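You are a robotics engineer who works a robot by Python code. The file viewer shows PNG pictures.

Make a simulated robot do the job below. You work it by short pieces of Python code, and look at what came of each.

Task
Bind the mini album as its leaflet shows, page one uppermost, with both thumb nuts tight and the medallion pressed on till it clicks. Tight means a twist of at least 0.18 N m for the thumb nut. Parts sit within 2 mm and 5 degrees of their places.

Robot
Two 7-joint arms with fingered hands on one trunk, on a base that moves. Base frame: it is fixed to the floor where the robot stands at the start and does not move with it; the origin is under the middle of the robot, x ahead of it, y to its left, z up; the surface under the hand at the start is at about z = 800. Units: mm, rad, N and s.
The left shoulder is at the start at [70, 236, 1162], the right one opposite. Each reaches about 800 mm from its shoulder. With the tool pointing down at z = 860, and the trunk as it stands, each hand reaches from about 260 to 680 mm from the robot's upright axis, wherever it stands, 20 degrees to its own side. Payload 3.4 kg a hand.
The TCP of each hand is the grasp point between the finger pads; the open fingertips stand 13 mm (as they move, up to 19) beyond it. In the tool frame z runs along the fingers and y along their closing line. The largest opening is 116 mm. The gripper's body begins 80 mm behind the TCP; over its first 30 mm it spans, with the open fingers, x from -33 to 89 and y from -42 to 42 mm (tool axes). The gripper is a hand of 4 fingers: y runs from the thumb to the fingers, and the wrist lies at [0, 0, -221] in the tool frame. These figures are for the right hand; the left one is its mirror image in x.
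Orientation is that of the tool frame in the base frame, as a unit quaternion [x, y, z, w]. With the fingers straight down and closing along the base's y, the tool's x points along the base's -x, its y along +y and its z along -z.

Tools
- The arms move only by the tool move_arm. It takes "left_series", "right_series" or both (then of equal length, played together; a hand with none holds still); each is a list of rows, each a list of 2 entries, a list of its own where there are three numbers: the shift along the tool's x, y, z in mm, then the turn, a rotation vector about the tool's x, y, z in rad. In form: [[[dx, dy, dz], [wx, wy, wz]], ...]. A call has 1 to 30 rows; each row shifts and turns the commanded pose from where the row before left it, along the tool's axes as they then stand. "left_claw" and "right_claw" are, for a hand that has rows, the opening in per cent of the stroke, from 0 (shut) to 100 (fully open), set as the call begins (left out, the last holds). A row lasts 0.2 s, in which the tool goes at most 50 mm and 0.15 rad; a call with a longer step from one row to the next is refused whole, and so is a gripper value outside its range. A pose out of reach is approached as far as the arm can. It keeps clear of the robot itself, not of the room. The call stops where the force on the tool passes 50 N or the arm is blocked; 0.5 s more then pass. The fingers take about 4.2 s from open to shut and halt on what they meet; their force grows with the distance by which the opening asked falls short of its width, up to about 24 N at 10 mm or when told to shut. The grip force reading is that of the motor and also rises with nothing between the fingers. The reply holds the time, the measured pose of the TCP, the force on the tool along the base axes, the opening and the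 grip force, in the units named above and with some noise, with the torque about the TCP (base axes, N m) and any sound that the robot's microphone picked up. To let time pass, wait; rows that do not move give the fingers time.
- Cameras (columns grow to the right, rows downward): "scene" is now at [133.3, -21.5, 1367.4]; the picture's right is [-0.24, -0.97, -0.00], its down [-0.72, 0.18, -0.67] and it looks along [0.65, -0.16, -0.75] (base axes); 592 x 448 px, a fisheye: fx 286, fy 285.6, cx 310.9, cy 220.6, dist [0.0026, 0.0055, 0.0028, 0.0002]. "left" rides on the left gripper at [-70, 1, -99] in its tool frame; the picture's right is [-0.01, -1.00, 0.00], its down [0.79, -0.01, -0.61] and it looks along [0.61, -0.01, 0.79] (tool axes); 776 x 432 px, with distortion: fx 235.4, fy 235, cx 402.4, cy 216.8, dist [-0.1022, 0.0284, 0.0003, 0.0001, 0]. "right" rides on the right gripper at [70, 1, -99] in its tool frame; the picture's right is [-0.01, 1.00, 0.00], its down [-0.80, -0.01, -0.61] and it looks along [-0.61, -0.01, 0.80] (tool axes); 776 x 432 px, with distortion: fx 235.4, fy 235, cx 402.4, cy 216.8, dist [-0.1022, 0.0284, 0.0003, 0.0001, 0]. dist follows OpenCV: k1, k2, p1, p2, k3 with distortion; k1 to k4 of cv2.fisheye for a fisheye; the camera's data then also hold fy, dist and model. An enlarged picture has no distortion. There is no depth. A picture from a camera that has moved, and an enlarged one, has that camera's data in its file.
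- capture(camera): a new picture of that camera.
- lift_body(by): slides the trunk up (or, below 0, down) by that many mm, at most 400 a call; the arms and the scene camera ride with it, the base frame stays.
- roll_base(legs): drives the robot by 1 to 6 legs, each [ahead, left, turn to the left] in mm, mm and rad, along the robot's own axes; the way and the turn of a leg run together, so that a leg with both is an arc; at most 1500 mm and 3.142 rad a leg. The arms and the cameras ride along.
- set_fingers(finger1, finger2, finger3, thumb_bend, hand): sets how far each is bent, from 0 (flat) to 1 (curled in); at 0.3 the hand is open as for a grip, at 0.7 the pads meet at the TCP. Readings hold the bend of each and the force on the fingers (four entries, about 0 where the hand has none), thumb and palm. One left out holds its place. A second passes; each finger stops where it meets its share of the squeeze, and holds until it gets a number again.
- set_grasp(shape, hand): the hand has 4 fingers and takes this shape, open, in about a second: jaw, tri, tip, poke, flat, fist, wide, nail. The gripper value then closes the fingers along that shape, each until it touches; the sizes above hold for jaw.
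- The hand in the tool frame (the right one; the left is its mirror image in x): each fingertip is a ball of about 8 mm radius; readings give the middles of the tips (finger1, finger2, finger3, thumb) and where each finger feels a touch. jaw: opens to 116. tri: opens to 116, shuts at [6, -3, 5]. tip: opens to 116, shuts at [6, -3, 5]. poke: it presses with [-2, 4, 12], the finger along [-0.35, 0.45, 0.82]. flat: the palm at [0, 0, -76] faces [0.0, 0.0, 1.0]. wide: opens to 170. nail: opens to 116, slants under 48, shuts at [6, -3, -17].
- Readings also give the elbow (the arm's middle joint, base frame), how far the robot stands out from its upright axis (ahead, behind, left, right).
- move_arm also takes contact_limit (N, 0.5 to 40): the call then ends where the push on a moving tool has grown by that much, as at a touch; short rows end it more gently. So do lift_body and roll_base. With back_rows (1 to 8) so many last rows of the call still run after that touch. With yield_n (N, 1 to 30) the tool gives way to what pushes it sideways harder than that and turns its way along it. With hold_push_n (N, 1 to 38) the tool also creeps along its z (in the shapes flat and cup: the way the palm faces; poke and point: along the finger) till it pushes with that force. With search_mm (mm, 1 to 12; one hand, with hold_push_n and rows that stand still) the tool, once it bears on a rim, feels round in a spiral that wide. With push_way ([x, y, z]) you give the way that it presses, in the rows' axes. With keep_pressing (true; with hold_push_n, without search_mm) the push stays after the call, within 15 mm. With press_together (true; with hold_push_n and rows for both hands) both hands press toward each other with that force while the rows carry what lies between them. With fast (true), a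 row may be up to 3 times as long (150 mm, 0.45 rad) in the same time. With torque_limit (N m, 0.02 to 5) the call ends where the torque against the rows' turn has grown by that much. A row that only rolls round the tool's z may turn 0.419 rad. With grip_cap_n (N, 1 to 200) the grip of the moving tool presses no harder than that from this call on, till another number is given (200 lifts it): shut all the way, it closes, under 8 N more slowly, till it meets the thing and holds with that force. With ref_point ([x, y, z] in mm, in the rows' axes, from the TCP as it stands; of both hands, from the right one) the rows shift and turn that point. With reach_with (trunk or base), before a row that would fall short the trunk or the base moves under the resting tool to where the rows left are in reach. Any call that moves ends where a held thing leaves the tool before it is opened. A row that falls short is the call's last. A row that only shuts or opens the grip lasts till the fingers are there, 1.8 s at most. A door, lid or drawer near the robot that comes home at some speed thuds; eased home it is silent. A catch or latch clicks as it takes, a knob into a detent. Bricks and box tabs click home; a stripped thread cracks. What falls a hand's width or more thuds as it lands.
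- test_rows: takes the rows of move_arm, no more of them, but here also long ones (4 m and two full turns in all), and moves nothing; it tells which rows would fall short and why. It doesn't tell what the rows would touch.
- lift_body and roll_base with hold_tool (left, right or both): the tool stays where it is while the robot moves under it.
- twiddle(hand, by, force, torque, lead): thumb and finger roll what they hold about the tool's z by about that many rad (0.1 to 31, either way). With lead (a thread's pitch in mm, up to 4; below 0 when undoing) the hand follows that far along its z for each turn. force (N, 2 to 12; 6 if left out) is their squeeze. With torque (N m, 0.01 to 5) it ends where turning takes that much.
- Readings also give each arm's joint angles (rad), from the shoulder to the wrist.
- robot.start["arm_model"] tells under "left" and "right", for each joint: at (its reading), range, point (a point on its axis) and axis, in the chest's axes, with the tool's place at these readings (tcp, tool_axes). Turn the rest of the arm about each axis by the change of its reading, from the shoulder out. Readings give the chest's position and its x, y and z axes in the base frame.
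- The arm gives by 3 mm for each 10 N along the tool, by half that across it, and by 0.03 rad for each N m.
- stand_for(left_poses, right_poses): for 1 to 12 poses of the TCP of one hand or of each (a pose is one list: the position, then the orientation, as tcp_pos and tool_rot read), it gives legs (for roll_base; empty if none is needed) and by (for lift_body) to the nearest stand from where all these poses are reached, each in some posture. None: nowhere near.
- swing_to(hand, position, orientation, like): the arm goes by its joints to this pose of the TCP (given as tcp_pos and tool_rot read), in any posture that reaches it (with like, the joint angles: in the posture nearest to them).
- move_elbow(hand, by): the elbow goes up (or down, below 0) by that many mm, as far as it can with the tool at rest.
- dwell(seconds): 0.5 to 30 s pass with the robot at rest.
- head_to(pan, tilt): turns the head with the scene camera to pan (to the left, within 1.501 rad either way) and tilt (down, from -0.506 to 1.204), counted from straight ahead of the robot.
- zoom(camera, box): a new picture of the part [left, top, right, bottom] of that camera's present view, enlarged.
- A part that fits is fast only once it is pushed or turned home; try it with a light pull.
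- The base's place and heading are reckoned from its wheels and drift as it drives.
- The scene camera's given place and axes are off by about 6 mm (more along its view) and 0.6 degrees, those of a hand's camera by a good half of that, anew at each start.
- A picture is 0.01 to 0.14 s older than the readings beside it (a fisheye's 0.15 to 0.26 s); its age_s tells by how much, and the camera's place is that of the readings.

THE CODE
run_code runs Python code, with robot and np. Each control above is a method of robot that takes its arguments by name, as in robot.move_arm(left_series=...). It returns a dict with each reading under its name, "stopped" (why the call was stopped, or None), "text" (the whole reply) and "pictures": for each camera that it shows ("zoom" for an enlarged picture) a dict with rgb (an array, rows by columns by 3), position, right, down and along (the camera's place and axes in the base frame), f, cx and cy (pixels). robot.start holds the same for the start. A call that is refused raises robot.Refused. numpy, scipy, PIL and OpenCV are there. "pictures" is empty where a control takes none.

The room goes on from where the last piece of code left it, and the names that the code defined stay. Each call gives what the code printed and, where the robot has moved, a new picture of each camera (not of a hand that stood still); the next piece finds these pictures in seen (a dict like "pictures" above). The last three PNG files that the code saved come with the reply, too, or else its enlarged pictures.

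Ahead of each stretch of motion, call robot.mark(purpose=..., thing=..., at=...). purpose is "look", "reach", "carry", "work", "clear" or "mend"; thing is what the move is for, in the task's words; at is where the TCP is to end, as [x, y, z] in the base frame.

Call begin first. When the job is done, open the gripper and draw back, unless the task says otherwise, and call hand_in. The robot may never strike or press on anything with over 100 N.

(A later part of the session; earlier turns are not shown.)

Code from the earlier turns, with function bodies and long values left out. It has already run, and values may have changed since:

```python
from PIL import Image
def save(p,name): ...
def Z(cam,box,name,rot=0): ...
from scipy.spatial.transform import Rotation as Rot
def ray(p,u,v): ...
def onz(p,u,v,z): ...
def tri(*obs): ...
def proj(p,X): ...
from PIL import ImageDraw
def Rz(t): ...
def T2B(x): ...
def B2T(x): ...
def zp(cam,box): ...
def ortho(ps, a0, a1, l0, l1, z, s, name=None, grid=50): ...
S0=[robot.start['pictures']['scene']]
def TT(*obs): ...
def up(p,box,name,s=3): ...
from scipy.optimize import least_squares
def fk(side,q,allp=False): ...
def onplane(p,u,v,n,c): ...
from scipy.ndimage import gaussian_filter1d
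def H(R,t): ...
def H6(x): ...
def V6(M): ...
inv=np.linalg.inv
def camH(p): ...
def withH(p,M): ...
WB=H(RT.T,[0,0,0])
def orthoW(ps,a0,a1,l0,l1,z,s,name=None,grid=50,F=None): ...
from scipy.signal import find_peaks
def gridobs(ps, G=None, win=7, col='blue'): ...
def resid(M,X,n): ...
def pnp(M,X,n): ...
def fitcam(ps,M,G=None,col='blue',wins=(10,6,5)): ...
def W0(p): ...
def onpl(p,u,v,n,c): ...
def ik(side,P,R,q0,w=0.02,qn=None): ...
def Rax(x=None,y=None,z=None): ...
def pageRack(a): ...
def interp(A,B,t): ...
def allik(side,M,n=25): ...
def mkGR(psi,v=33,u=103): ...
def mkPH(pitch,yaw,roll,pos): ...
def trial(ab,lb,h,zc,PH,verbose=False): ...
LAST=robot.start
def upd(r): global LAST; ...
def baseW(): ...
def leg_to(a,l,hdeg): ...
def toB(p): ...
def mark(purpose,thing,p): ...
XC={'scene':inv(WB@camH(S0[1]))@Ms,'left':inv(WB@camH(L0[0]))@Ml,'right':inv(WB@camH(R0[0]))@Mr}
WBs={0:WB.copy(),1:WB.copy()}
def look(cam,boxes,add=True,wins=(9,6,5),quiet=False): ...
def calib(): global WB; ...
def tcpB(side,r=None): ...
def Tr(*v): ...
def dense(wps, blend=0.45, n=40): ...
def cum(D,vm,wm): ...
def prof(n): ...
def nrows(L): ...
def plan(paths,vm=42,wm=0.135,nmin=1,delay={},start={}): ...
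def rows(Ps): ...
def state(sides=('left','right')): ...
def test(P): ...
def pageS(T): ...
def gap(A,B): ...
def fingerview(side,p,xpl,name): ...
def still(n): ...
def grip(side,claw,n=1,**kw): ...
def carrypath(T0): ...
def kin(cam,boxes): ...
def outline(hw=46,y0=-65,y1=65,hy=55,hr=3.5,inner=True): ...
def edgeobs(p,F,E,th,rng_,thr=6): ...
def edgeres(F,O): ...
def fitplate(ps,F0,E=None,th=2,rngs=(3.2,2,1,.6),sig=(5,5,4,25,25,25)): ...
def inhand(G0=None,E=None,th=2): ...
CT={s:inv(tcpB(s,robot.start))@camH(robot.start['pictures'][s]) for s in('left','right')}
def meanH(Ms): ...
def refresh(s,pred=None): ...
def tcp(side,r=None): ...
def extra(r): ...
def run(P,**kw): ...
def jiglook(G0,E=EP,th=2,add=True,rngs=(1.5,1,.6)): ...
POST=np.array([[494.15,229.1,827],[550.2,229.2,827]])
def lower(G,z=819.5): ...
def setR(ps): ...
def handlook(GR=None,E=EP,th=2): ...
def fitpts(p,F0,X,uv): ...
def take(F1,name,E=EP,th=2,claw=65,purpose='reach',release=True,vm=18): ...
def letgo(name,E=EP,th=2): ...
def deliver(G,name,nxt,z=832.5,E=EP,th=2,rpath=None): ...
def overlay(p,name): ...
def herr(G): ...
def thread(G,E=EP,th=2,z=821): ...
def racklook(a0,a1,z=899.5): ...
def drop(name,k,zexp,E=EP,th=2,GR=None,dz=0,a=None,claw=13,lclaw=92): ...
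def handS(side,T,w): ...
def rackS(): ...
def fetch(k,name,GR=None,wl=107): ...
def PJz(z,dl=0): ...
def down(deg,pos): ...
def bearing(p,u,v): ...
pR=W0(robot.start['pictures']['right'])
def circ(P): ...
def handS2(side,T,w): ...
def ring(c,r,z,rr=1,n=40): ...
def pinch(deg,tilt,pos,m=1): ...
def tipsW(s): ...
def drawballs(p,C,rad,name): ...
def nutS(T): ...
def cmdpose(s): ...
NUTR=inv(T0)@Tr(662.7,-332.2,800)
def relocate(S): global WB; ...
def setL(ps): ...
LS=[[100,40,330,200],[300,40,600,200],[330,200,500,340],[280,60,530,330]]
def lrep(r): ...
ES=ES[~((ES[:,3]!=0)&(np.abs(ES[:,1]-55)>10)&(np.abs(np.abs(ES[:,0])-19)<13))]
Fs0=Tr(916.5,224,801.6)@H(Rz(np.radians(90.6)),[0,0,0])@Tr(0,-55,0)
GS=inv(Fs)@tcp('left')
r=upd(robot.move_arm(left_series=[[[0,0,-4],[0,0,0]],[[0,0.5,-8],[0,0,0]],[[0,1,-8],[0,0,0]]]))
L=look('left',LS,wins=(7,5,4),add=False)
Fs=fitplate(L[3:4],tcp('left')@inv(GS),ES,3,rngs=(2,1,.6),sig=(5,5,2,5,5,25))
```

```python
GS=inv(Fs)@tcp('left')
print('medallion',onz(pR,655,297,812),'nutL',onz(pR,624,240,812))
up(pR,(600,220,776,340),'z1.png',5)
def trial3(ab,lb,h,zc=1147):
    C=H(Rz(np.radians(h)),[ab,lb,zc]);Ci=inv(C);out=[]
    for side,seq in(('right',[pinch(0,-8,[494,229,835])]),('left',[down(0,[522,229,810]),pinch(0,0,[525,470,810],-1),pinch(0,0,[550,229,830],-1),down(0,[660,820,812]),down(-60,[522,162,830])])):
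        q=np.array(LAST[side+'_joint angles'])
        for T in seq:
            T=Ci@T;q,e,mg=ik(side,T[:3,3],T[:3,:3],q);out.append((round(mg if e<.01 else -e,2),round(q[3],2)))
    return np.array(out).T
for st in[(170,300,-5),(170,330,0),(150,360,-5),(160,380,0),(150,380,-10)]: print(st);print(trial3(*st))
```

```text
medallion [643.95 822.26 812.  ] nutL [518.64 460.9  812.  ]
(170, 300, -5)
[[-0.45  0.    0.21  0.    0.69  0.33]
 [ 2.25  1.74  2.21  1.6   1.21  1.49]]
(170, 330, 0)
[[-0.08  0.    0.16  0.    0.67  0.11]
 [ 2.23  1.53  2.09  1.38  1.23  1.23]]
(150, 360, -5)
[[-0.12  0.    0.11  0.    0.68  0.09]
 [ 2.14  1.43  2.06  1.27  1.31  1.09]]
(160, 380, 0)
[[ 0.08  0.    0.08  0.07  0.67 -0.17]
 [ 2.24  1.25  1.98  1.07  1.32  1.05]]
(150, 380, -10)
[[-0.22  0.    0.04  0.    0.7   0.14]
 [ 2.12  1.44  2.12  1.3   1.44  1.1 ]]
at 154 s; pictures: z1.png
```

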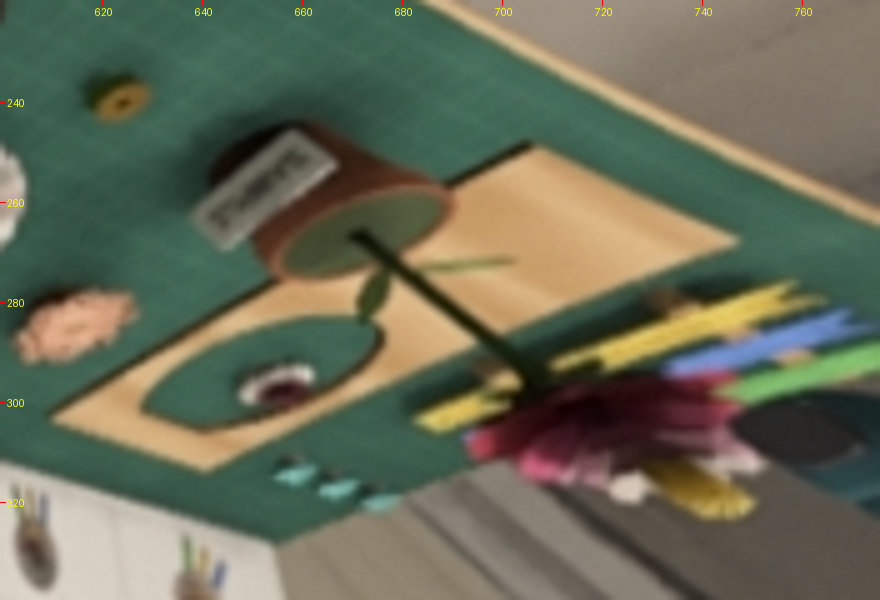

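```python
SEED={'left':np.array([1.3,.3,-1.55,1.5,-1.8,1.45,0.]),'right':np.array([1.3,.5,-1.55,1.8,-1.7,1.45,-1.])}
def trial3(ab,lb,h,zc=1147,verbose=False,med=True):
    C=H(Rz(np.radians(h)),[ab,lb,zc]);Ci=inv(C);out=[]
    for side,seq in(('right',[pinch(0,-8,[494,229,835])]),('left',[down(0,[522,229,810]),pinch(0,0,[520,462,810],-1),pinch(0,0,[550,229,830],-1),down(0,[644,822,812]),down(-60,[522,162,830])])):
        for T in seq:
            T=Ci@T;q,e,mg=ik(side,T[:3,3],T[:3,:3],SEED[side]);out.append(round(mg if e<.01 else -e,2))
            if verbose: print(side,q,round(e,3),(C@np.r_[fk(side,q,True)[2][3],1])[:3])
    return np.array(out)
for st in[(60,270,-5),(60,300,0),(90,320,0),(110,340,0),(120,330,-5),(130,320,5),(140,320,10)]: print(st,trial3(*st))
trial3(110,340,0,verbose=True)
```

```text
(60, 270, -5) [ 0.61  0.13  0.48  0.28 -0.15  0.37]
(60, 300, 0) [ 0.61  0.21  0.47  0.26 -0.14  0.08]
(90, 320, 0) [0.61 0.11 0.34 0.26 0.61 0.05]
(110, 340, 0) [0.52 0.06 0.25 0.22 0.66 0.  ]
(120, 330, -5) [0.59 0.   0.21 0.08 0.67 0.2 ]
(130, 320, 5) [ 0.38  0.05  0.28  0.2   0.66 -0.02]
(140, 320, 10) [ 0.26  0.1   0.31  0.08  0.65 -0.18]
right [ 1.51  0.7  -1.78  1.99 -1.58  1.4  -0.29] 0.0 [ 403.35  -49.96 1128.29]
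left [ 1.31 -0.11 -1.65  1.24 -1.8   1.45  2.95] 0.0 [ 436.32  518.13 1075.77]
left [ 1.31  0.68 -1.62  1.84 -1.82  1.43  2.75] 0.0 [ 399.67  728.29 1087.2 ]
left [ 1.41 -0.18 -1.68  1.02 -1.66  1.43  2.79] 0.0 [ 437.55  500.07 1102.81]
left [ 1.31  0.97 -1.53  0.96 -1.59  1.35  1.55] 0.0 [ 348.93  787.93 1101.88]
left [ 1.31 -0.4  -1.59  0.87 -1.81  1.48  1.81] 0.006 [ 409.84  444.33 1085.  ]
at 154 s; pictures: none, as the robot has not moved
```

```python
def trial3(ab,lb,h,zc=1222,verbose=False):
    C=H(Rz(np.radians(h)),[ab,lb,zc]);Ci=inv(C);out=[]
    for side,seq in(('right',[pinch(0,-8,[550,229,835])]),('left',[down(180,[522,229,810]),pinch(180,0,[520,462,810],-1),pinch(180,0,[494,229,830],-1),down(-120,[644,822,812]),down(-120,[522,162,830])])):
        for T in seq:
            T=Ci@T;q,e,mg=ik(side,T[:3,3],T[:3,:3],SEED[side]);out.append(round(mg if e<.01 else -e,2))
            if verbose: print(side,q,round(e,3),(C@np.r_[fk(side,q,True)[2][3],1])[:3])
    return np.array(out)
for st in[(115,320,-5),(130,300,-5),(125,310,-10)]: print(st,trial3(*st))
trial3(130,300,-5,verbose=True)
print(len(S0));p=W0(S0[1]);print(proj(p,[520,610,1000]));up(p,(0,0,592,592),'z1.png',2)
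```

```text
(115, 320, -5) [0.66 0.44 0.52 0.48 0.8  0.19]
(130, 300, -5) [0.67 0.53 0.45 0.55 0.82 0.29]
(125, 310, -10) [0.64 0.61 0.4  0.62 0.85 0.38]
right [ 1.33  0.35 -1.78  1.56 -1.67  1.34 -0.42] 0.0 [ 427.59  -28.39 1153.55]
left [ 1.23  0.13 -1.79  1.46 -1.89  1.29 -0.07] 0.0 [ 474.91  515.17 1125.34]
left [ 1.05  0.98 -1.63  2.07 -2.07  1.29 -0.32] 0.0 [ 387.73  728.06 1132.87]
left [ 1.3   0.15 -1.83  1.67 -1.87  1.31  0.11] 0.0 [ 481.11  521.27 1142.83]
left [ 1.03  1.08 -1.38  0.85 -1.57  1.19 -0.69] 0.0 [ 371.39  746.49 1147.04]
left [ 1.24 -0.11 -1.74  1.21 -1.84  1.34  0.94] 0.0 [ 464.24  450.99 1129.42]
15
[460.65 289.74]
at 154 s; pictures: z1.png
```

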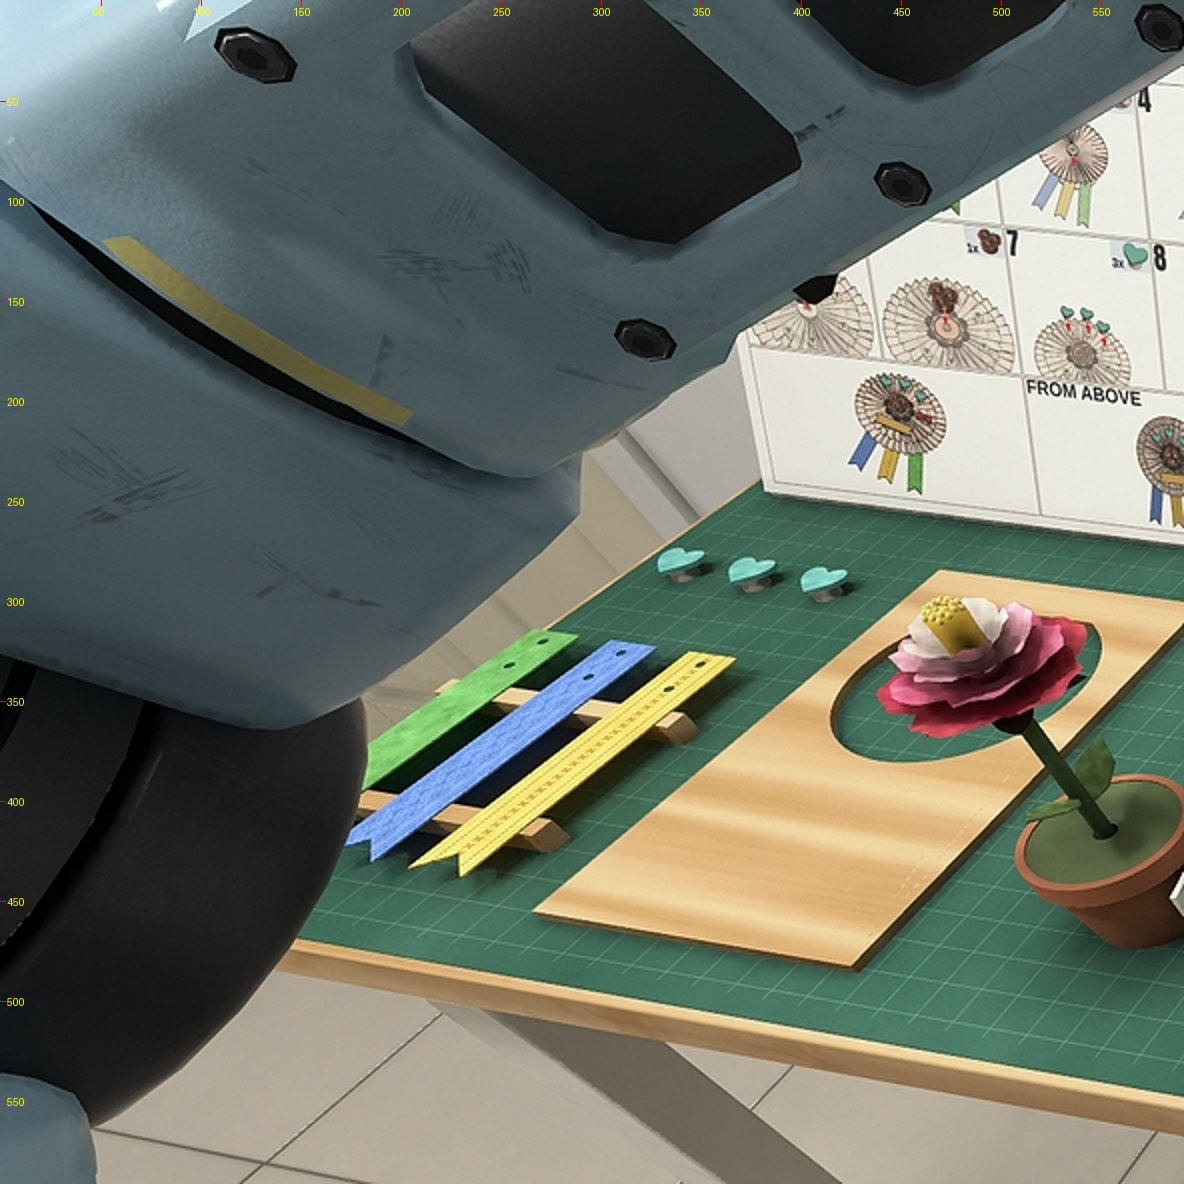

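```python
ft=tri((p,472,305),(pR,745,320));print(ft,tri((p,552,415),(pR,672,266)))
if ft[0][2]<1030:
    mark('carry','spine strip',[522,229,810])
    r=upd(robot.lift_body(by=75));extra(r)
    lg=leg_to(130,300,-6);print(lg)
    r=upd(robot.roll_base(legs=[lg]));extra(r);STAND=3;WBs[3]=WB.copy()
    refresh('left');refresh('right');state();print(V6(baseW()))
    S=look('scene',[[200,170,330,290],[300,170,430,290],[220,250,400,350]],add=False,wins=(10,7,5))
    orthoW(S,400,1000,-240,320,800,1.5,'z2.png')
```

```text
(array([512.39, 599.11, 991.04]), array([0.51, 0.51])) (array([513.47, 602.3 , 855.66]), array([1.28, 1.28]))
>> left_touch: [[-19.1, 11.7, -9.5], [18.0, 11.1, -8.6], [19.0, -11.1, -9.9], [-18.3, -11.0, -8.8]]
>> right_touch: [[18.0, 12.7, 5.3], -, -, [19.5, -13.7, 4.6]]
[-225.43120338900655, 168.9431745899326, -0.025314178409431544]
>> left_touch: [[-18.0, 10.9, -9.8], [17.7, 11.0, -8.5], [20.4, -10.4, -9.6], [-17.6, -11.2, -8.9]]
>> right_touch: [[18.9, 11.7, 5.1], -, -, [20.4, -12.8, 4.1]]
left pos [710.48 400.54 886.46] z [ 0.01  0.   -1.  ] x [-0.01 -1.   -0.  ] w 12.1 gf 5.3 F [ 0.39 -0.81 -0.7 ] ff [3.3, 2.9, 2.4, 0.0, 3.9, 0.0] q [ 1.3   0.47 -1.49  1.19 -1.79  1.44  0.82]
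right pos [487.62  60.9  989.51] z [-0.14 -0.   -0.99] x [ 0.99 -0.01 -0.14] w 20.1 gf 3.8 F [ 1.25 -0.29 -0.1 ] ff [3.7, 0.0, 0.0, 0.0, 3.7, 0.1] q [-0.79  2.42  0.63  2.09 -1.08  1.11 -0.73]
[131.74 301.33   0.2    0.     0.    -0.1 ]
scene 521 0.141 dpos [ 0.78 -0.41 -0.15] drot [-0.03 -0.07  0.06]
at 158 s; pictures: scene, right, left, z2.png
```

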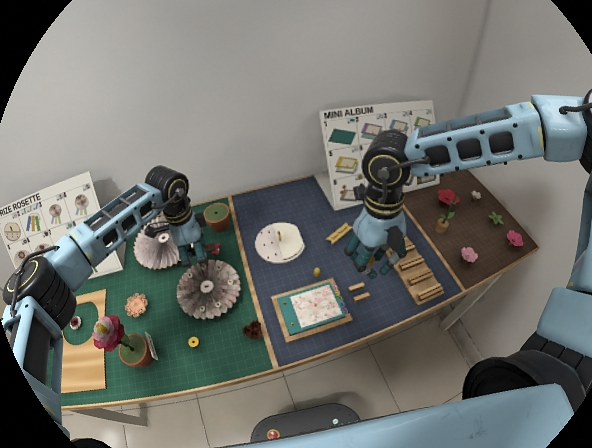

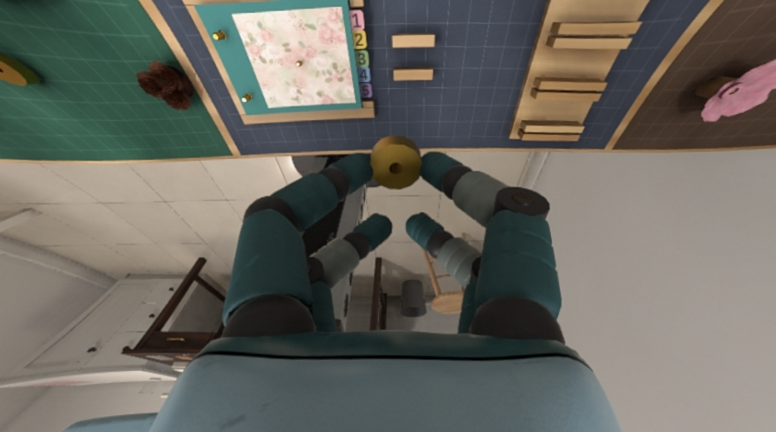

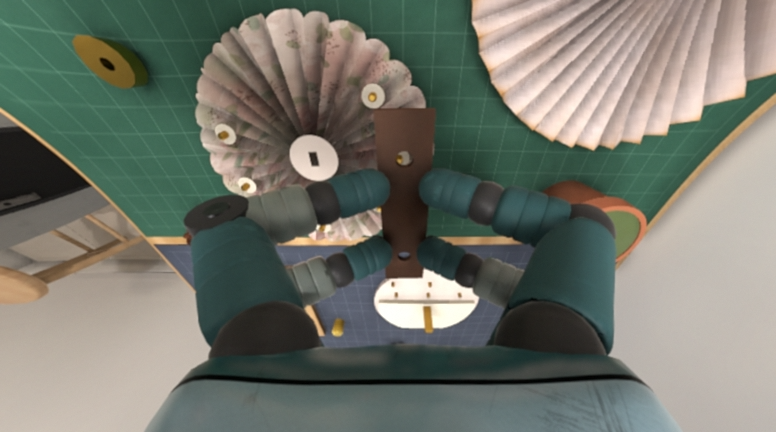

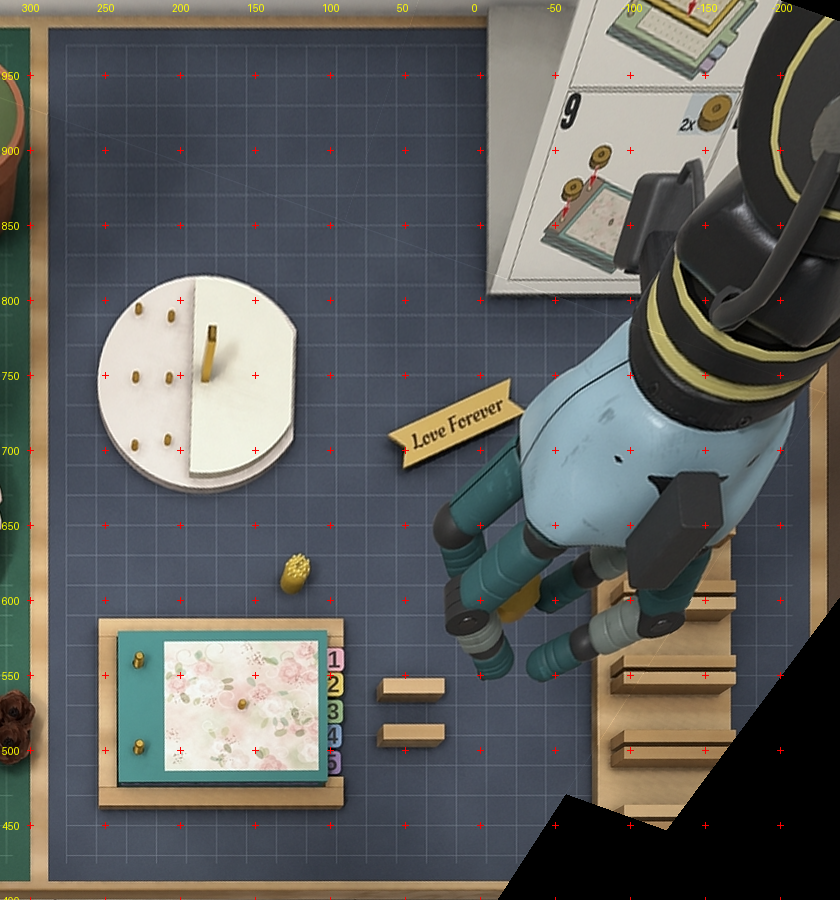

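```python
S=look('scene',[[200,170,330,290],[300,170,430,290],[250,260,400,370],[275,290,315,335]])
R=look('right',[[170,0,400,155],[360,0,560,150],[195,20,275,115]])
calib();setR(R)
Lp=kin('left',[[280,60,530,330]]);Tl=camH(Lp[0])@inv(CT['left']@XC['left']);Fs=fitplate(Lp,Tl@inv(GS),ES,3,rngs=(2,1,.6),sig=(5,5,2,10,10,25));GS=inv(Fs)@Tl
P=plan({'left':[PJz(895)@GS,PJz(834)@GS]},vm=30,wm=.12)
t=robot.test_rows(left_series=rows(P['left']))['text'];print(t)
SB=[[130,60,330,200],[280,0,540,100],[480,60,680,200],[300,270,510,345],[280,60,530,330],[360,130,450,280]]
def striplook(GS):
    ps=look('left',SB,wins=(7,5,4),add=False);setL(ps);Tl=tcp('left');F=fitplate(ps[-2:-1],Tl@inv(GS),ES,3,rngs=(1.2,.8,.6),sig=(5,5,2,10,10,25))
    print('strip',V6(F)*[1,1,1,57.3,57.3,57.3],'hole err',(np.array([[-28,55,0],[28,55,0]])@F[:3,:3].T+F[:3,3]-POST).ravel());return F,inv(F)@Tl,ps
if t.startswith('every row'):
    run(P);Fs,GS,ps_=striplook(GS);overlay(ps_[-1],'z1.png')
    R=look('right',[[170,0,400,155],[360,0,560,150],[170,0,290,125]],add=False);overlay(R[2],'z2.png');overlay(S[3],'z3.png')
```

```text
scene 464 0.099 dpos [ 1.26  0.06 -0.39] drot [-0.03 -0.04  0.06]
right 94 0.047 dpos [-0.22  1.86  0.27] drot [-0.06 -0.06  0.07]
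WB [ 2.37 -5.13  0.22  0.    0.   25.51] sd z 0.21 rms 1.65
scene [-2.65 -0.96 -5.9  -0.1   0.38  0.06] [0.46 0.48 0.52]
left [-1.54  2.87  2.9  -0.16 -0.12  0.06] [0.15 0.15 0.2 ]
right [ 2.3   2.04 -3.37 -0.33 -0.04  0.04] [0.14 0.18 0.19]
plate fit n 91 inl 80 med 0.061 d [ 0.62 -0.21 -0.29  0.14 -0.5   0.08]
every row is in reach
left fingertips at the last pose, as now bent (base frame): [[592.0, -10.0, 842.0], [558.0, 7.0, 842.0], [546.0, -18.0, 842.0], [581.0, -34.0, 842.0]]
STOPPED: stopped in row 17 (left hand): the held thing left the tool; the commanded pose is now the measured one
left 17 rows; err [ 1.11 -3.08  0.44  0.24  0.14  0.08]
left pos [521.34 224.88 824.35] z [-0.01 -0.01 -1.  ] x [-1.    0.01  0.01] w 10.1 gf 4.9 F [-0.03  0.98  0.2 ] ff [1.1, 2.8, 3.9, 0.1, 0.0, 0.1] q [ 1.21  0.17 -1.72  1.53 -1.92  1.35 -0.05]
>> left_touch: [[-14.2, 8.3, -11.1], [22.9, 9.4, -9.6], [14.2, -12.3, -8.9], -]
>> right_touch: [[18.0, 11.6, 5.4], -, -, [19.9, -12.7, 4.3]]
>> stopped in row 17 (left hand): the held thing left the tool; the commanded pose is now the measured one
left 25 0.063 dpos [-1.31 -0.23 -0.23] drot [ 0.01 -0.01 -0.03]
plate fit n 51 inl 36 med 0.153 d [-0.12  0.15  1.57  0.07 -1.9  -0.4 ]
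strip [520.47 171.55 835.13  -0.23  -1.8   -0.3 ] hole err [-1.52 -2.41  7.03 -1.6  -2.8   8.79]
right 89 0.048 dpos [-0.02 -0.24  0.12] drot [-0.03  0.05  0.02]
at 162 s; pictures: scene, left, z1.png, z2.png, z3.png
```

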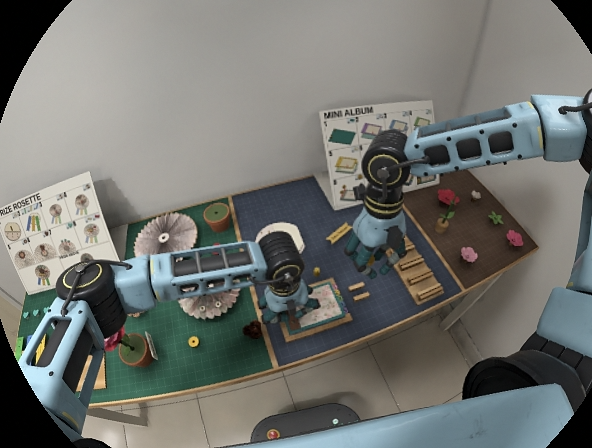

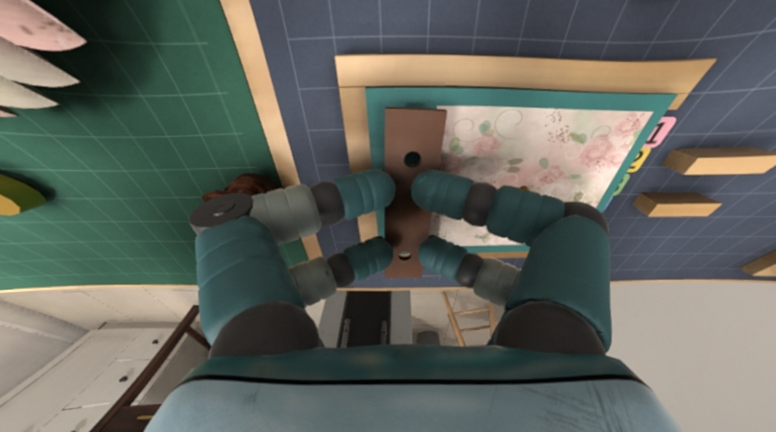

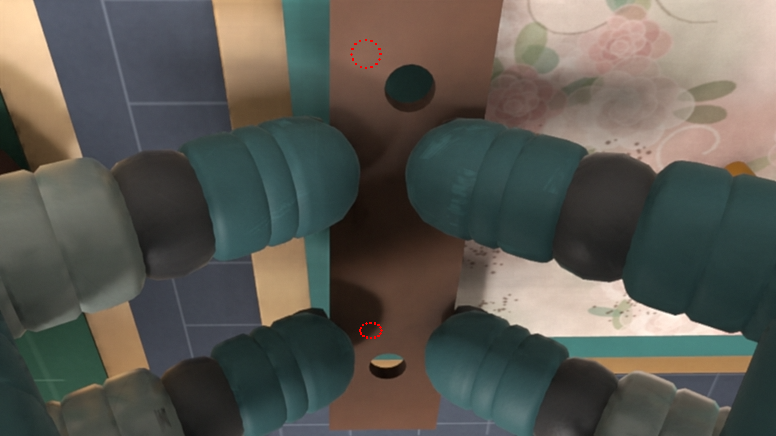

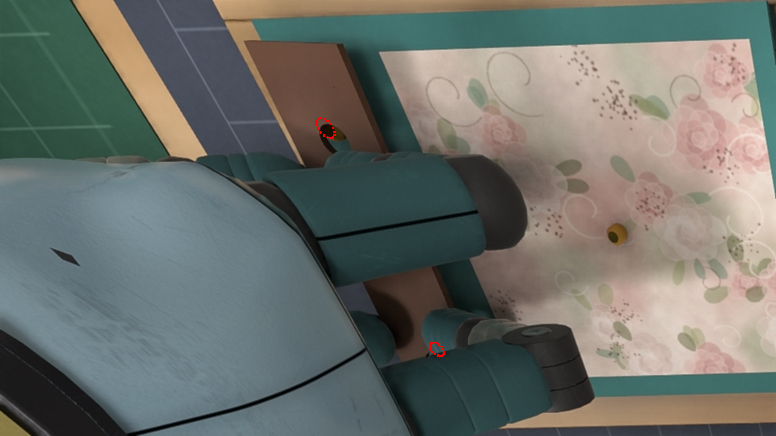

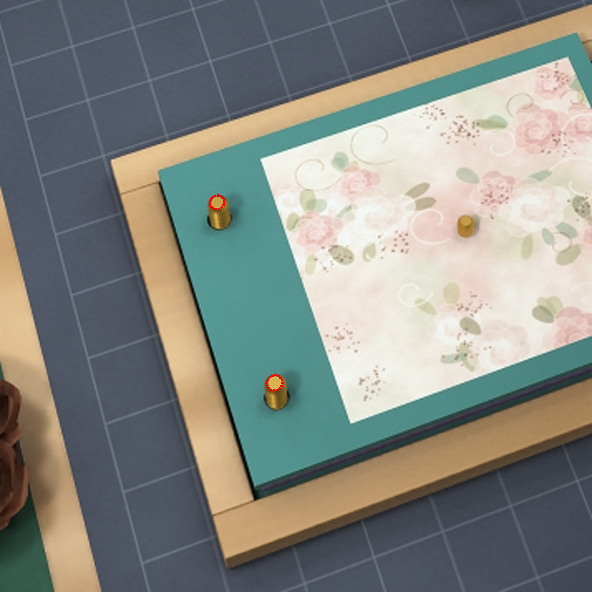

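```python
Sg=look('scene',[[170,310,270,400],[60,280,180,410],[300,170,430,290],[250,260,400,370],[230,170,330,240]],add=False)
g=np.asarray(orthoW(Sg[:1],420,580,365,430,800,10,grid=0)).astype(float).mean(2).mean(1);pk,_=find_peaks(gaussian_filter1d(g,4),prominence=3);print(580-pk/10)
g=np.asarray(orthoW(Sg[:2],425,475,300,720,800,10,grid=0)).astype(float).mean(2).mean(0);pk,_=find_peaks(gaussian_filter1d(g,4),prominence=3);print(720-pk/10)
save(ps_[-2],'z1.png')
```

```text
scene 375 0.117 dpos [-1.28  0.29  0.04] drot [ 0.07 -0.06 -0.03]
[570.1 550.2 530.2 510.2 490.2 470.2 450.2 430.2]
[716.3 696.3 676.5 656.2 636.3 616.5 596.2 576.3 556.5 536.1 516.2 496.4 475.9 456.2 436.3 415.9 396.2 376.3 356.  336.3 316.2]
at 162 s; pictures: z1.png
```

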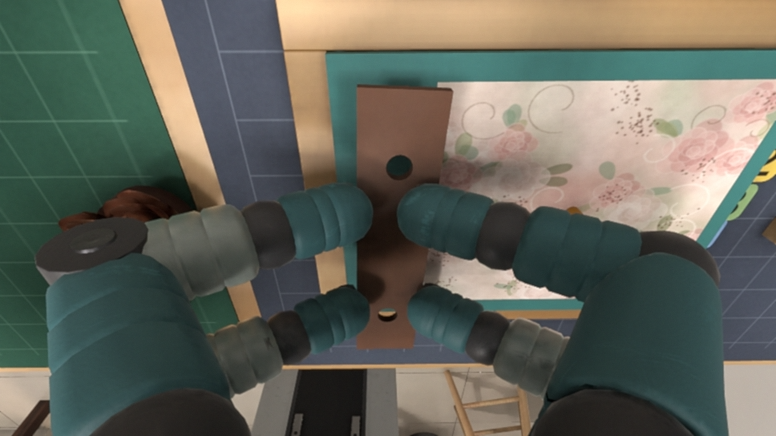

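```python
GP=np.array([[430+20*i,276-20*j,800.] for i in range(0,28) for j in list(range(0,25))+list(range(-40,-1))])
_g0=gridobs
def gridobs(ps,G=None,win=7,col=None):
    a=_g0(ps,GP[GP[:,1]<290],win,'blue');b=_g0(ps,GP[GP[:,1]>290],win,'green')
    return np.vstack([a[0].reshape(-1,3),b[0].reshape(-1,3)]),np.vstack([a[1].reshape(-1,3),b[1].reshape(-1,3)])
SB=[[40,0,330,160],[20,140,250,290],[260,0,560,80],[520,0,776,150],[580,140,776,290],[280,60,530,330],[360,95,460,285]]
ps_=look('left',SB,wins=(7,5,4));setL(ps_);Tl=tcp('left')
def fitpts2(obs,F0):
    sc=np.array([1,1,1,.01,.01,.01]);C=Tr(0,55,0)
    def f(x):
        F=F0@C@H6(x*sc)@inv(C);return np.concatenate([(proj(p,F[:3,:3]@np.array(X,float)+F[:3,3])-uv) for p,X,uv in obs]+[x*.1])
    r=least_squares(f,np.zeros(6));print('res',r.fun[:-6]);return F0@C@H6(r.x*sc)@inv(C)
pL=ps_[-2]
Fs=fitpts2([(pL,[28,55,1.5],(399.5,168)),(pL,[-28,55,1.5],(388,315)),(pL,[47,66,1.5],(357,87)),(pL,[47,44,1.5],(453,91)),(pL,[-47,66,1.5],(357,349)),(pL,[-47,44,1.5],(415,348.5)),(R[2],[47,66,1.5],(245,41)),(R[2],[47,44,1.5],(336,44))],Tl@inv(GS))
def rep(F): print('strip',(F@Tr(0,55,0))[:3,3],V6(F)[3:]*57.3,'hole err',(np.array([[-28,55,0],[28,55,0]])@F[:3,:3].T+F[:3,3]-POST).ravel())
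rep(Fs)
Fs2=fitplate([pL,ps_[-1],R[2]],Fs@Tr(0,55,0),ES-[0,55,0,0,0],3,rngs=(1,.7,.5),sig=(5,5,3,25,25,25))@Tr(0,-55,0);rep(Fs2)
a=orthoW([ps_[-1]],-55,55,35,75,1.5,6,None,grid=5,F=Fs2);b=orthoW([R[2]],-55,55,35,75,1.5,6,None,grid=5,F=Fs2);Image.fromarray(np.hstack([a,b])).save('z1.png')
```

```text
left 123 0.072 dpos [-1.32 -0.28 -0.2 ] drot [ 0.02 -0.03 -0.04]
res [-0.07 -0.32  0.42  0.25 -0.21  0.36  0.11  0.09  0.58 -0.33 -0.95  0.28 -0.08 -0.06  0.17 -0.24]
strip [520.44 224.37 833.08] [ 1.18  0.35 -2.57] hole err [-1.83 -3.48  6.26 -1.93 -6.09  5.9 ]
plate fit n 231 inl 210 med 0.058 d [ 0.13  0.33  0.16  1.19 -0.22 -0.33]
strip [520.58 224.68 833.25] [ 2.37  0.1  -2.9 ] hole err [-1.68 -3.    6.33 -1.8  -5.93  6.17]
at 162 s; pictures: z1.png
```

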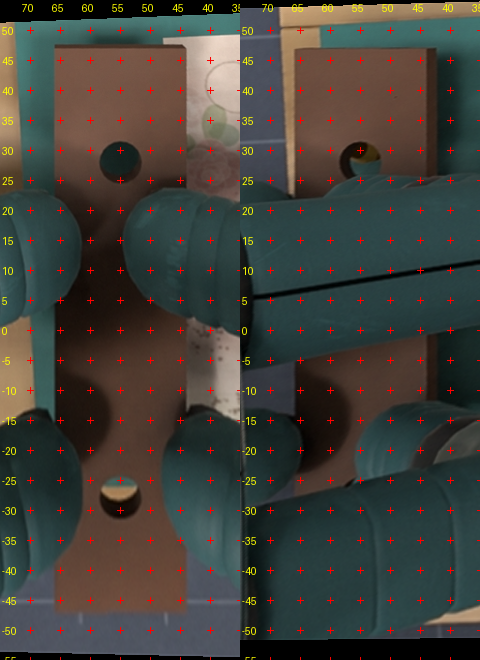

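```python
def flat(F):
    c=(F@Tr(0,55,0))[:3,3];return H(Rz(np.arctan2(F[1,0],F[0,0])),c)@Tr(0,-55,0)
GS=inv(Fs2)@Tl
def striplook(GS):
    ps=look('left',SB,wins=(7,5,4),add=False);setL(ps);Tl=tcp('left')
    R=look('right',[[170,0,400,155],[360,0,560,150],[0,0,230,160],[170,0,290,125]],add=False)
    F=fitplate([ps[-2],ps[-1],R[-1]],Tl@inv(GS)@Tr(0,55,0),ES-[0,55,0,0,0],3,rngs=(1.2,.8,.5),sig=(5,5,3,25,25,25))@Tr(0,-55,0);rep(F)
    overlay(ps[-1],'z1.png');overlay(R[-1],'z2.png');return F,inv(F)@Tl
def stripto(z,F): return PJz(z)@inv(flat(F))@tcp('left')
T0=tcp('left');T1=stripto(829.6,Fs2)
run({'left':[T0,Tr(0,0,.8)@interp(T0,T1,.6),T1]})
Fs,GS=striplook(GS)
```

```text
left 2 rows; err [-0.49 -0.09 -0.82 -0.07  0.04  0.19]
left pos [522.88 229.55 821.21] z [-0.01 -0.01 -1.  ] x [-1.   -0.04  0.01] w 10.1 gf 4.9 F [ 0.44 -0.23 -0.2 ] ff [1.1, 2.9, 3.9, 0.0, 0.1, 0.1] q [ 1.2   0.18 -1.72  1.53 -1.92  1.34 -0.02]
>> left_touch: [[-14.5, 9.2, -11.4], [22.9, 10.3, -9.8], [14.4, -12.1, -8.8], -]
>> right_touch: [[18.9, 11.5, 5.7], -, -, [19.8, -13.3, 4.0]]
left 128 0.072 dpos [-0.7   0.34 -0.59] drot [-0.03  0.09 -0.05]
right 101 0.052 dpos [-0.1  -0.3   0.17] drot [-0.01  0.05  0.01]
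plate fit n 230 inl 215 med 0.058 d [ 0.   -0.01  0.04  0.03  0.03  0.02]
strip [522.54 228.98 830.23] [ 2.48  0.29 -0.16] hole err [ 0.24 -0.04  3.37  0.19 -0.29  3.08]
at 163 s; pictures: scene, left, z1.png, z2.png
```

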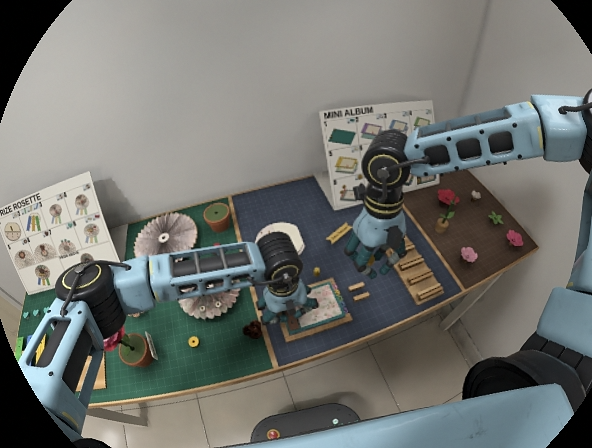

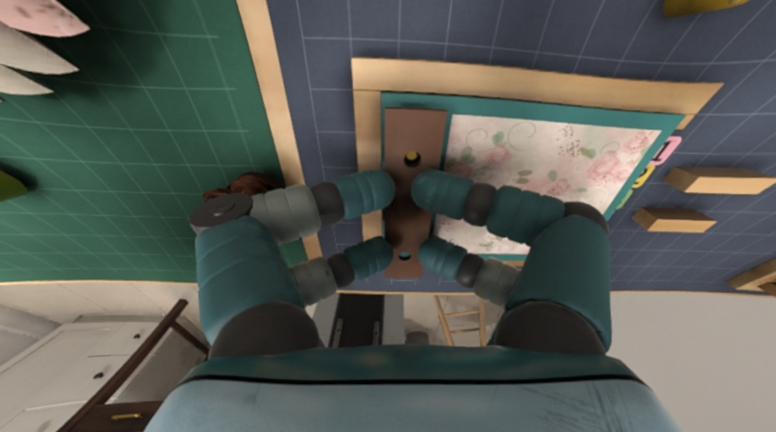

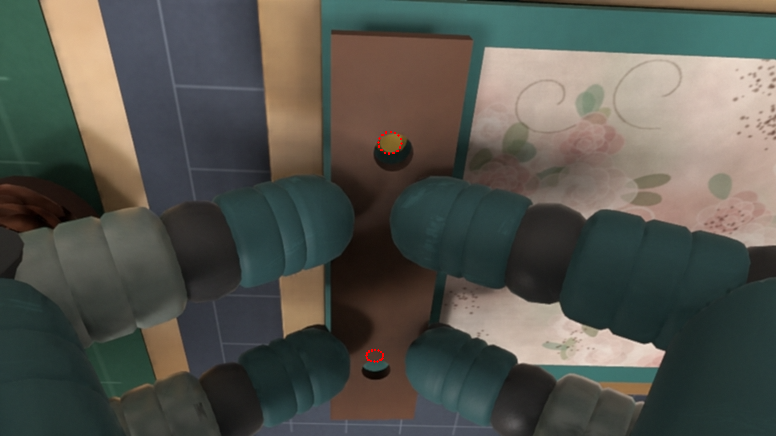

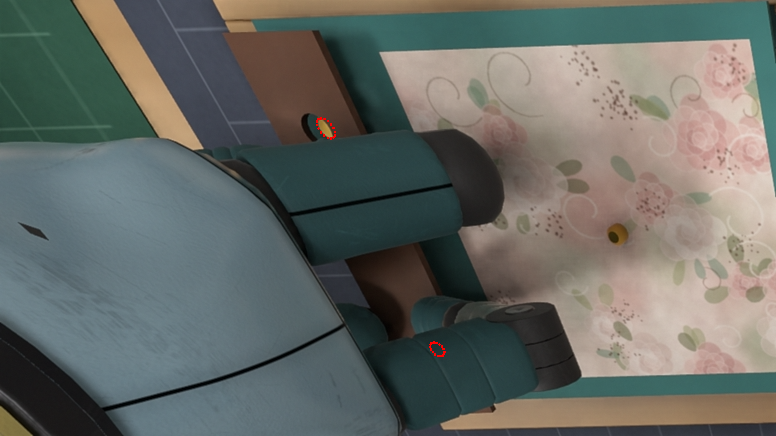

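```python
T0=tcp('left')
run({'left':[T0]+[stripto(z,Fs) for z in(828,825.5,823,820.5,818.2)]},contact_limit=4)
Fs,GS=striplook(GS)
```

```text
left 5 rows; err [ 0.22 -0.21 -0.45 -0.04  0.03 -0.14]
left pos [522.15 229.43 809.41] z [-0.01 -0.01 -1.  ] x [-1.   -0.05  0.02] w 10.2 gf 5.4 F [-0.49  0.32  0.3 ] ff [1.1, 2.7, 3.9, 0.0, 0.1, 0.0] q [ 1.18  0.17 -1.73  1.5  -1.93  1.32 -0.01]
>> left_touch: [[-14.2, 9.7, -10.9], [24.1, 10.7, -10.2], [13.8, -12.3, -9.0], -]
>> right_touch: [[17.7, 12.0, 5.2], -, -, [19.7, -12.9, 3.7]]
left 102 0.071 dpos [-1.62 -0.03 -0.92] drot [ 0.05  0.03 -0.11]
right 97 0.049 dpos [ 0.06 -0.28  0.11] drot [-0.03  0.05  0.02]
plate fit n 221 inl 172 med 0.077 d [ 0.02  0.01  0.04 -0.57  0.03 -0.03]
strip [521.86 228.83 818.8 ] [1.97 0.4  0.42] hole err [-0.44 -0.47 -8.01 -0.49 -0.16 -8.39]
at 165 s; pictures: scene, left, z1.png, z2.png
```

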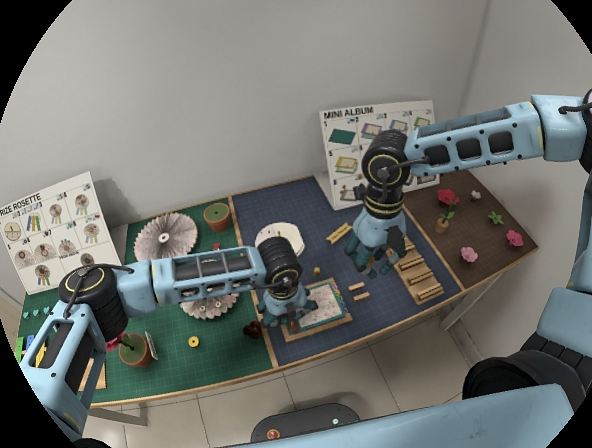

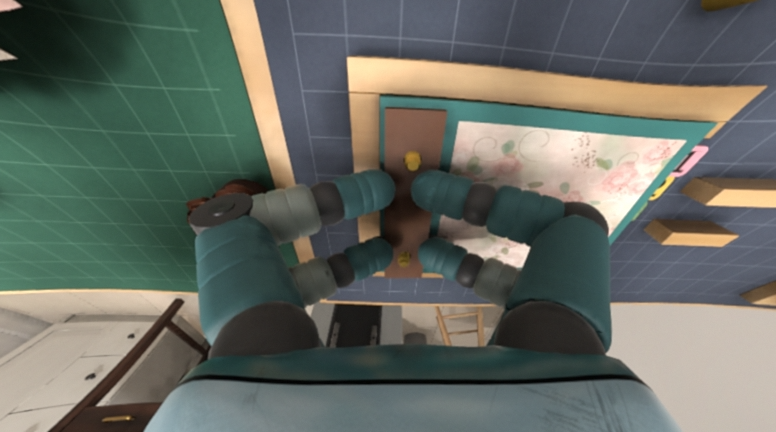

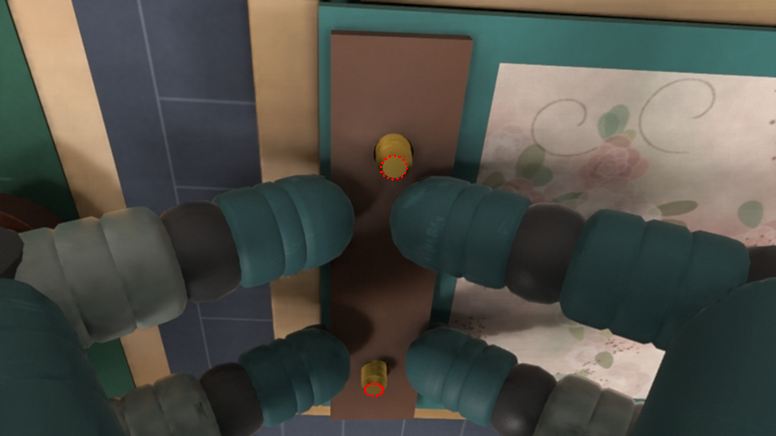

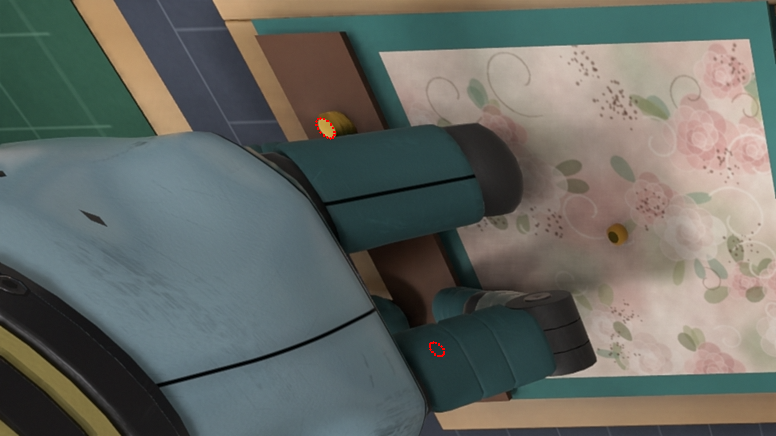

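```python
T0=tcp('left');Tu=down(180,[515,262,872]);mark('clear','spine strip',Tu[:3,3])
run(plan({'left':[Tr(0,0,45)@T0,Tu]},vm=22,delay={'left':4}),left_claw=26)
mark('reach','thumb nut',[501,462,815])
r=upd(robot.set_grasp(shape='tip',hand='left'))
R=look('right',[[170,0,400,155],[360,0,560,150],[0,0,230,160],[170,0,290,125],[355,125,435,200]],add=False);setR(R)
S=look('scene',[[178,326,210,358],[300,170,430,290],[230,170,330,240],[170,310,270,400],[275,290,315,335]],add=False)
L=look('left',[[40,0,330,160],[260,0,560,80],[520,0,776,150],[370,70,540,230]],add=False);setL(L)
overlay(L[-1],'z1.png');save(R[-1],'z2.png');orthoW(S[:1],500,545,440,485,812.3,10,'z3.png',grid=5)
F=fitplate([L[-1]],PJz(817.5)@Tr(0,55,0),outline(47,-11,11,hy=0),3,rngs=(1.2,.8,.5))
```

```text
left 10 rows; err [-0.04 -0.14  0.31  0.08 -0.16  0.06]
left pos [515.04 261.86 871.69] z [ 0. -0. -1.] x [-1.  0. -0.] w 30.2 gf 0.1 F [-0.4   0.37 -0.9 ] ff [0.0, 0.0, 0.1, 0.0, 0.1, 0.0] q [ 1.29  0.32 -1.68  1.77 -1.89  1.43  0.01]
>> right_touch: [[18.3, 11.0, 4.5], -, -, [20.4, -13.5, 3.8]]
right 140 0.061 dpos [-0.01 -0.28  0.05] drot [-0.02  0.05  0.01]
scene 412 0.132 dpos [-1.54 -0.11  0.01] drot [ 0.08 -0.08 -0.03]
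left 70 0.054 dpos [-1.5   0.02 -0.25] drot [ 0.05 -0.02 -0.12]
plate fit n 133 inl 105 med 0.042 d [-0.83 -0.88 -0.47 -1.88 -0.17  0.09]
at 169 s; pictures: scene, left, z1.png, z2.png, z3.png
```

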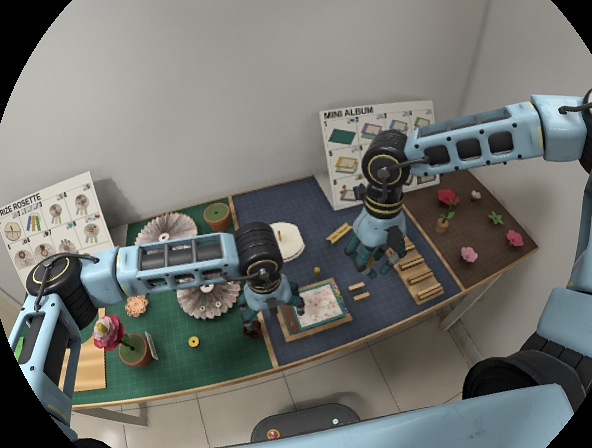

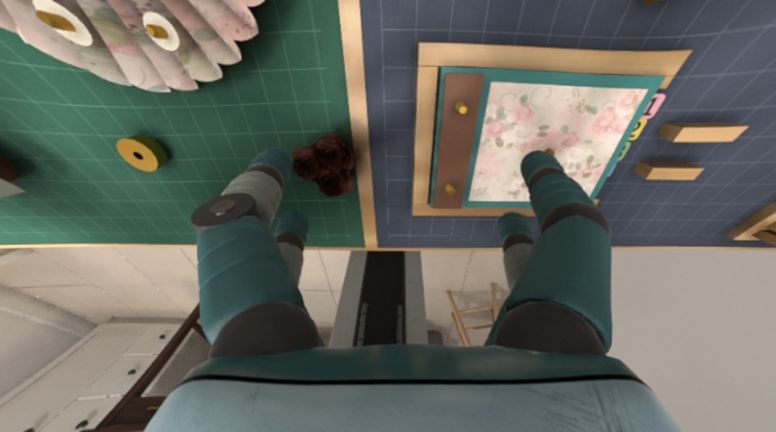

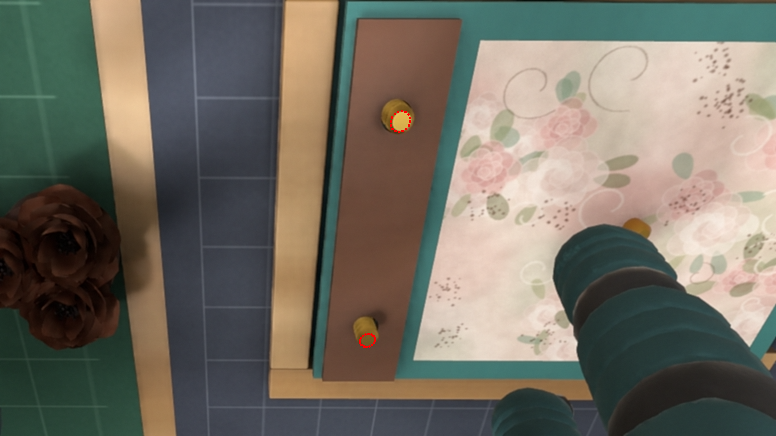

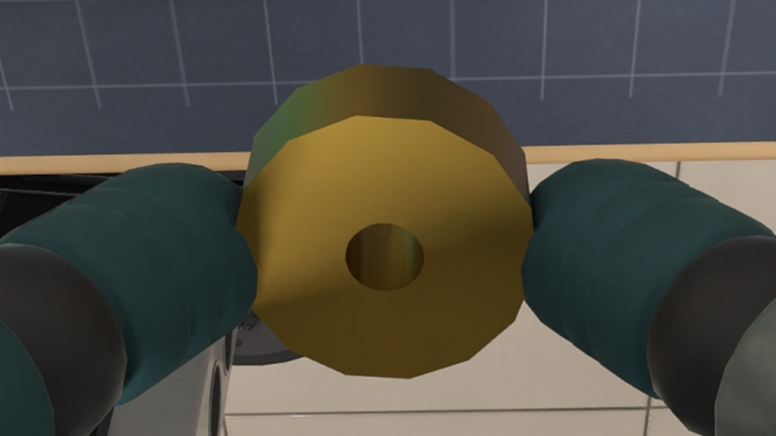

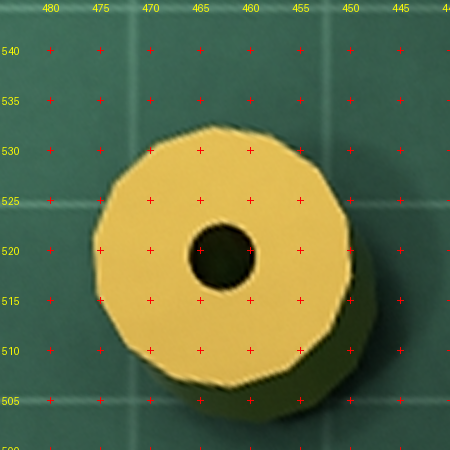

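```python
NV=14;NRAD=13.05;NH=12.
def nutE():
    E=[]
    for k in range(NV):
        a0,a1=2*np.pi*k/NV,2*np.pi*(k+1)/NV;p0=NRAD*np.array([np.cos(a0),np.sin(a0)]);p1=NRAD*np.array([np.cos(a1),np.sin(a1)]);n=(p0+p1)/np.linalg.norm(p0+p1)
        for t in(.2,.4,.6,.8):
            for w in(0,1): E.append([*(p0*(1-t)+p1*t),*n,w])
    for t in np.linspace(0,2*np.pi,24,endpoint=False): E.append([3.3*np.cos(t),3.3*np.sin(t),-np.cos(t),-np.sin(t),0])
    return np.array(E)
EN=nutE()
def fitnut(ps,F0,phase=True,rngs=(1.2,.8,.5,.4),sig=(3,3,1.5,25,25,100)):
    if phase:
        sc=[]
        for ph in np.linspace(0,2*np.pi/NV,8,endpoint=False):
            F=F0@H(Rz(ph),[0,0,0]);O=np.vstack([edgeobs(p,F,EN,NH,1.5,thr=2) for p in ps]);e=edgeres(F,O);A=np.c_[O[:,3:5],np.ones(len(O))]
            r=least_squares(lambda x:e-A@x,np.zeros(3),loss='cauchy',f_scale=.1);sc.append(r.cost/len(e))
        F0=F0@H(Rz(np.argmin(sc)*2*np.pi/NV/8),[0,0,0])
    return fitplate(ps,F0,EN,NH,rngs=rngs,sig=sig)
Tq=tcp('right');Fn=fitnut(R[-1:],Tq@NUTR@Tr(0,0,6.2));NIR=inv(Tq)@Fn;print('nut in tool',NIR[:3,3],NIR[:3,2],'was',(NUTR@Tr(0,0,6.2))[:3,3],NUTR[:3,2])
def drawnut(p,F,name):
    im=Image.fromarray(np.asarray(p['rgb']).astype(np.uint8));d=ImageDraw.Draw(im);t=2*np.pi*np.arange(NV)/NV
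    for z,rr in((6,NRAD),(-6,NRAD),(6,3.3)):
        for u,v in proj(p,np.c_[rr*np.cos(t),rr*np.sin(t),z+0*t]@F[:3,:3].T+F[:3,3]): d.ellipse([u-1,v-1,u+1,v+1],fill=(0,255,255))
    t=np.linspace(0,2*np.pi,16,endpoint=False)
    for c in POST:
        for u,v in proj(p,c+2.1*np.c_[np.cos(t),np.sin(t),0*t]): d.ellipse([u-.7,v-.7,u+.7,v+.7],fill=(255,0,0))
    im.save(name)
drawnut(R[-1],Fn,'z1.png')
def nutto(side,NI,pos,deg):
    # tool pose that holds the nut upright with its middle at pos, tool x towards deg
    T=down(deg,[0,0,0]);ax=T[:3,:3]@NI[:3,2];v=np.cross(ax,[0,0,1]);Rm=Rot.from_rotvec(v/np.linalg.norm(v)*np.arcsin(np.linalg.norm(v))).as_matrix()@T[:3,:3]
    return H(Rm,np.array(pos)-Rm@NI[:3,3])
TrH=nutto('right',NIR,[*POST[1,:2],827+6+7],0)
TlH=pinch(180,0,[519.4,462.8,835],-1)
P=plan({'right':[Tr(0,-10,70)@TrH,TrH],'left':[Tr(0,-20,40)@TlH,TlH]},vm=28,nmin=15)
print(min(gap(handS2('left',a,80),handS2('right',b,23)) for a,b in zip(P['left'],P['right'])));test(P)
```

```text
plate fit n 106 inl 103 med 0.011 d [0.4  0.1  0.85 1.47 1.42 0.04]
nut in tool [20.43 -1.31  7.25] [-0.11 -0.   -0.99] was [20.44 -0.92  8.11] [-0.14  0.01 -0.99]
94.57831195319662
right hand would fall short: row 7, 8, 9, 10, 11, 12, 13, 14, 15 (row 7: joint 1, 2 at its end (1 is at the shoulder); short by 20.0 mm and 0.0 rad; the last pose is in reach with the trunk moved by -300.0 mm; with reach_with the robot looks for a place from which the rows are in reach)
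left fingertips at the last pose, as now bent (base frame): [[697.0, 259.0, 835.0], [662.0, 276.0, 835.0], [607.0, 160.0, 835.0], [641.0, 143.0, 835.0]]
right fingertips at the last pose, as now bent (base frame): [[586.0, -41.0, 842.0], [555.0, -21.0, 848.0], [565.0, 1.0, 849.0], [602.0, -8.0, 843.0]]
at 169 s; pictures: scene, z1.png
```

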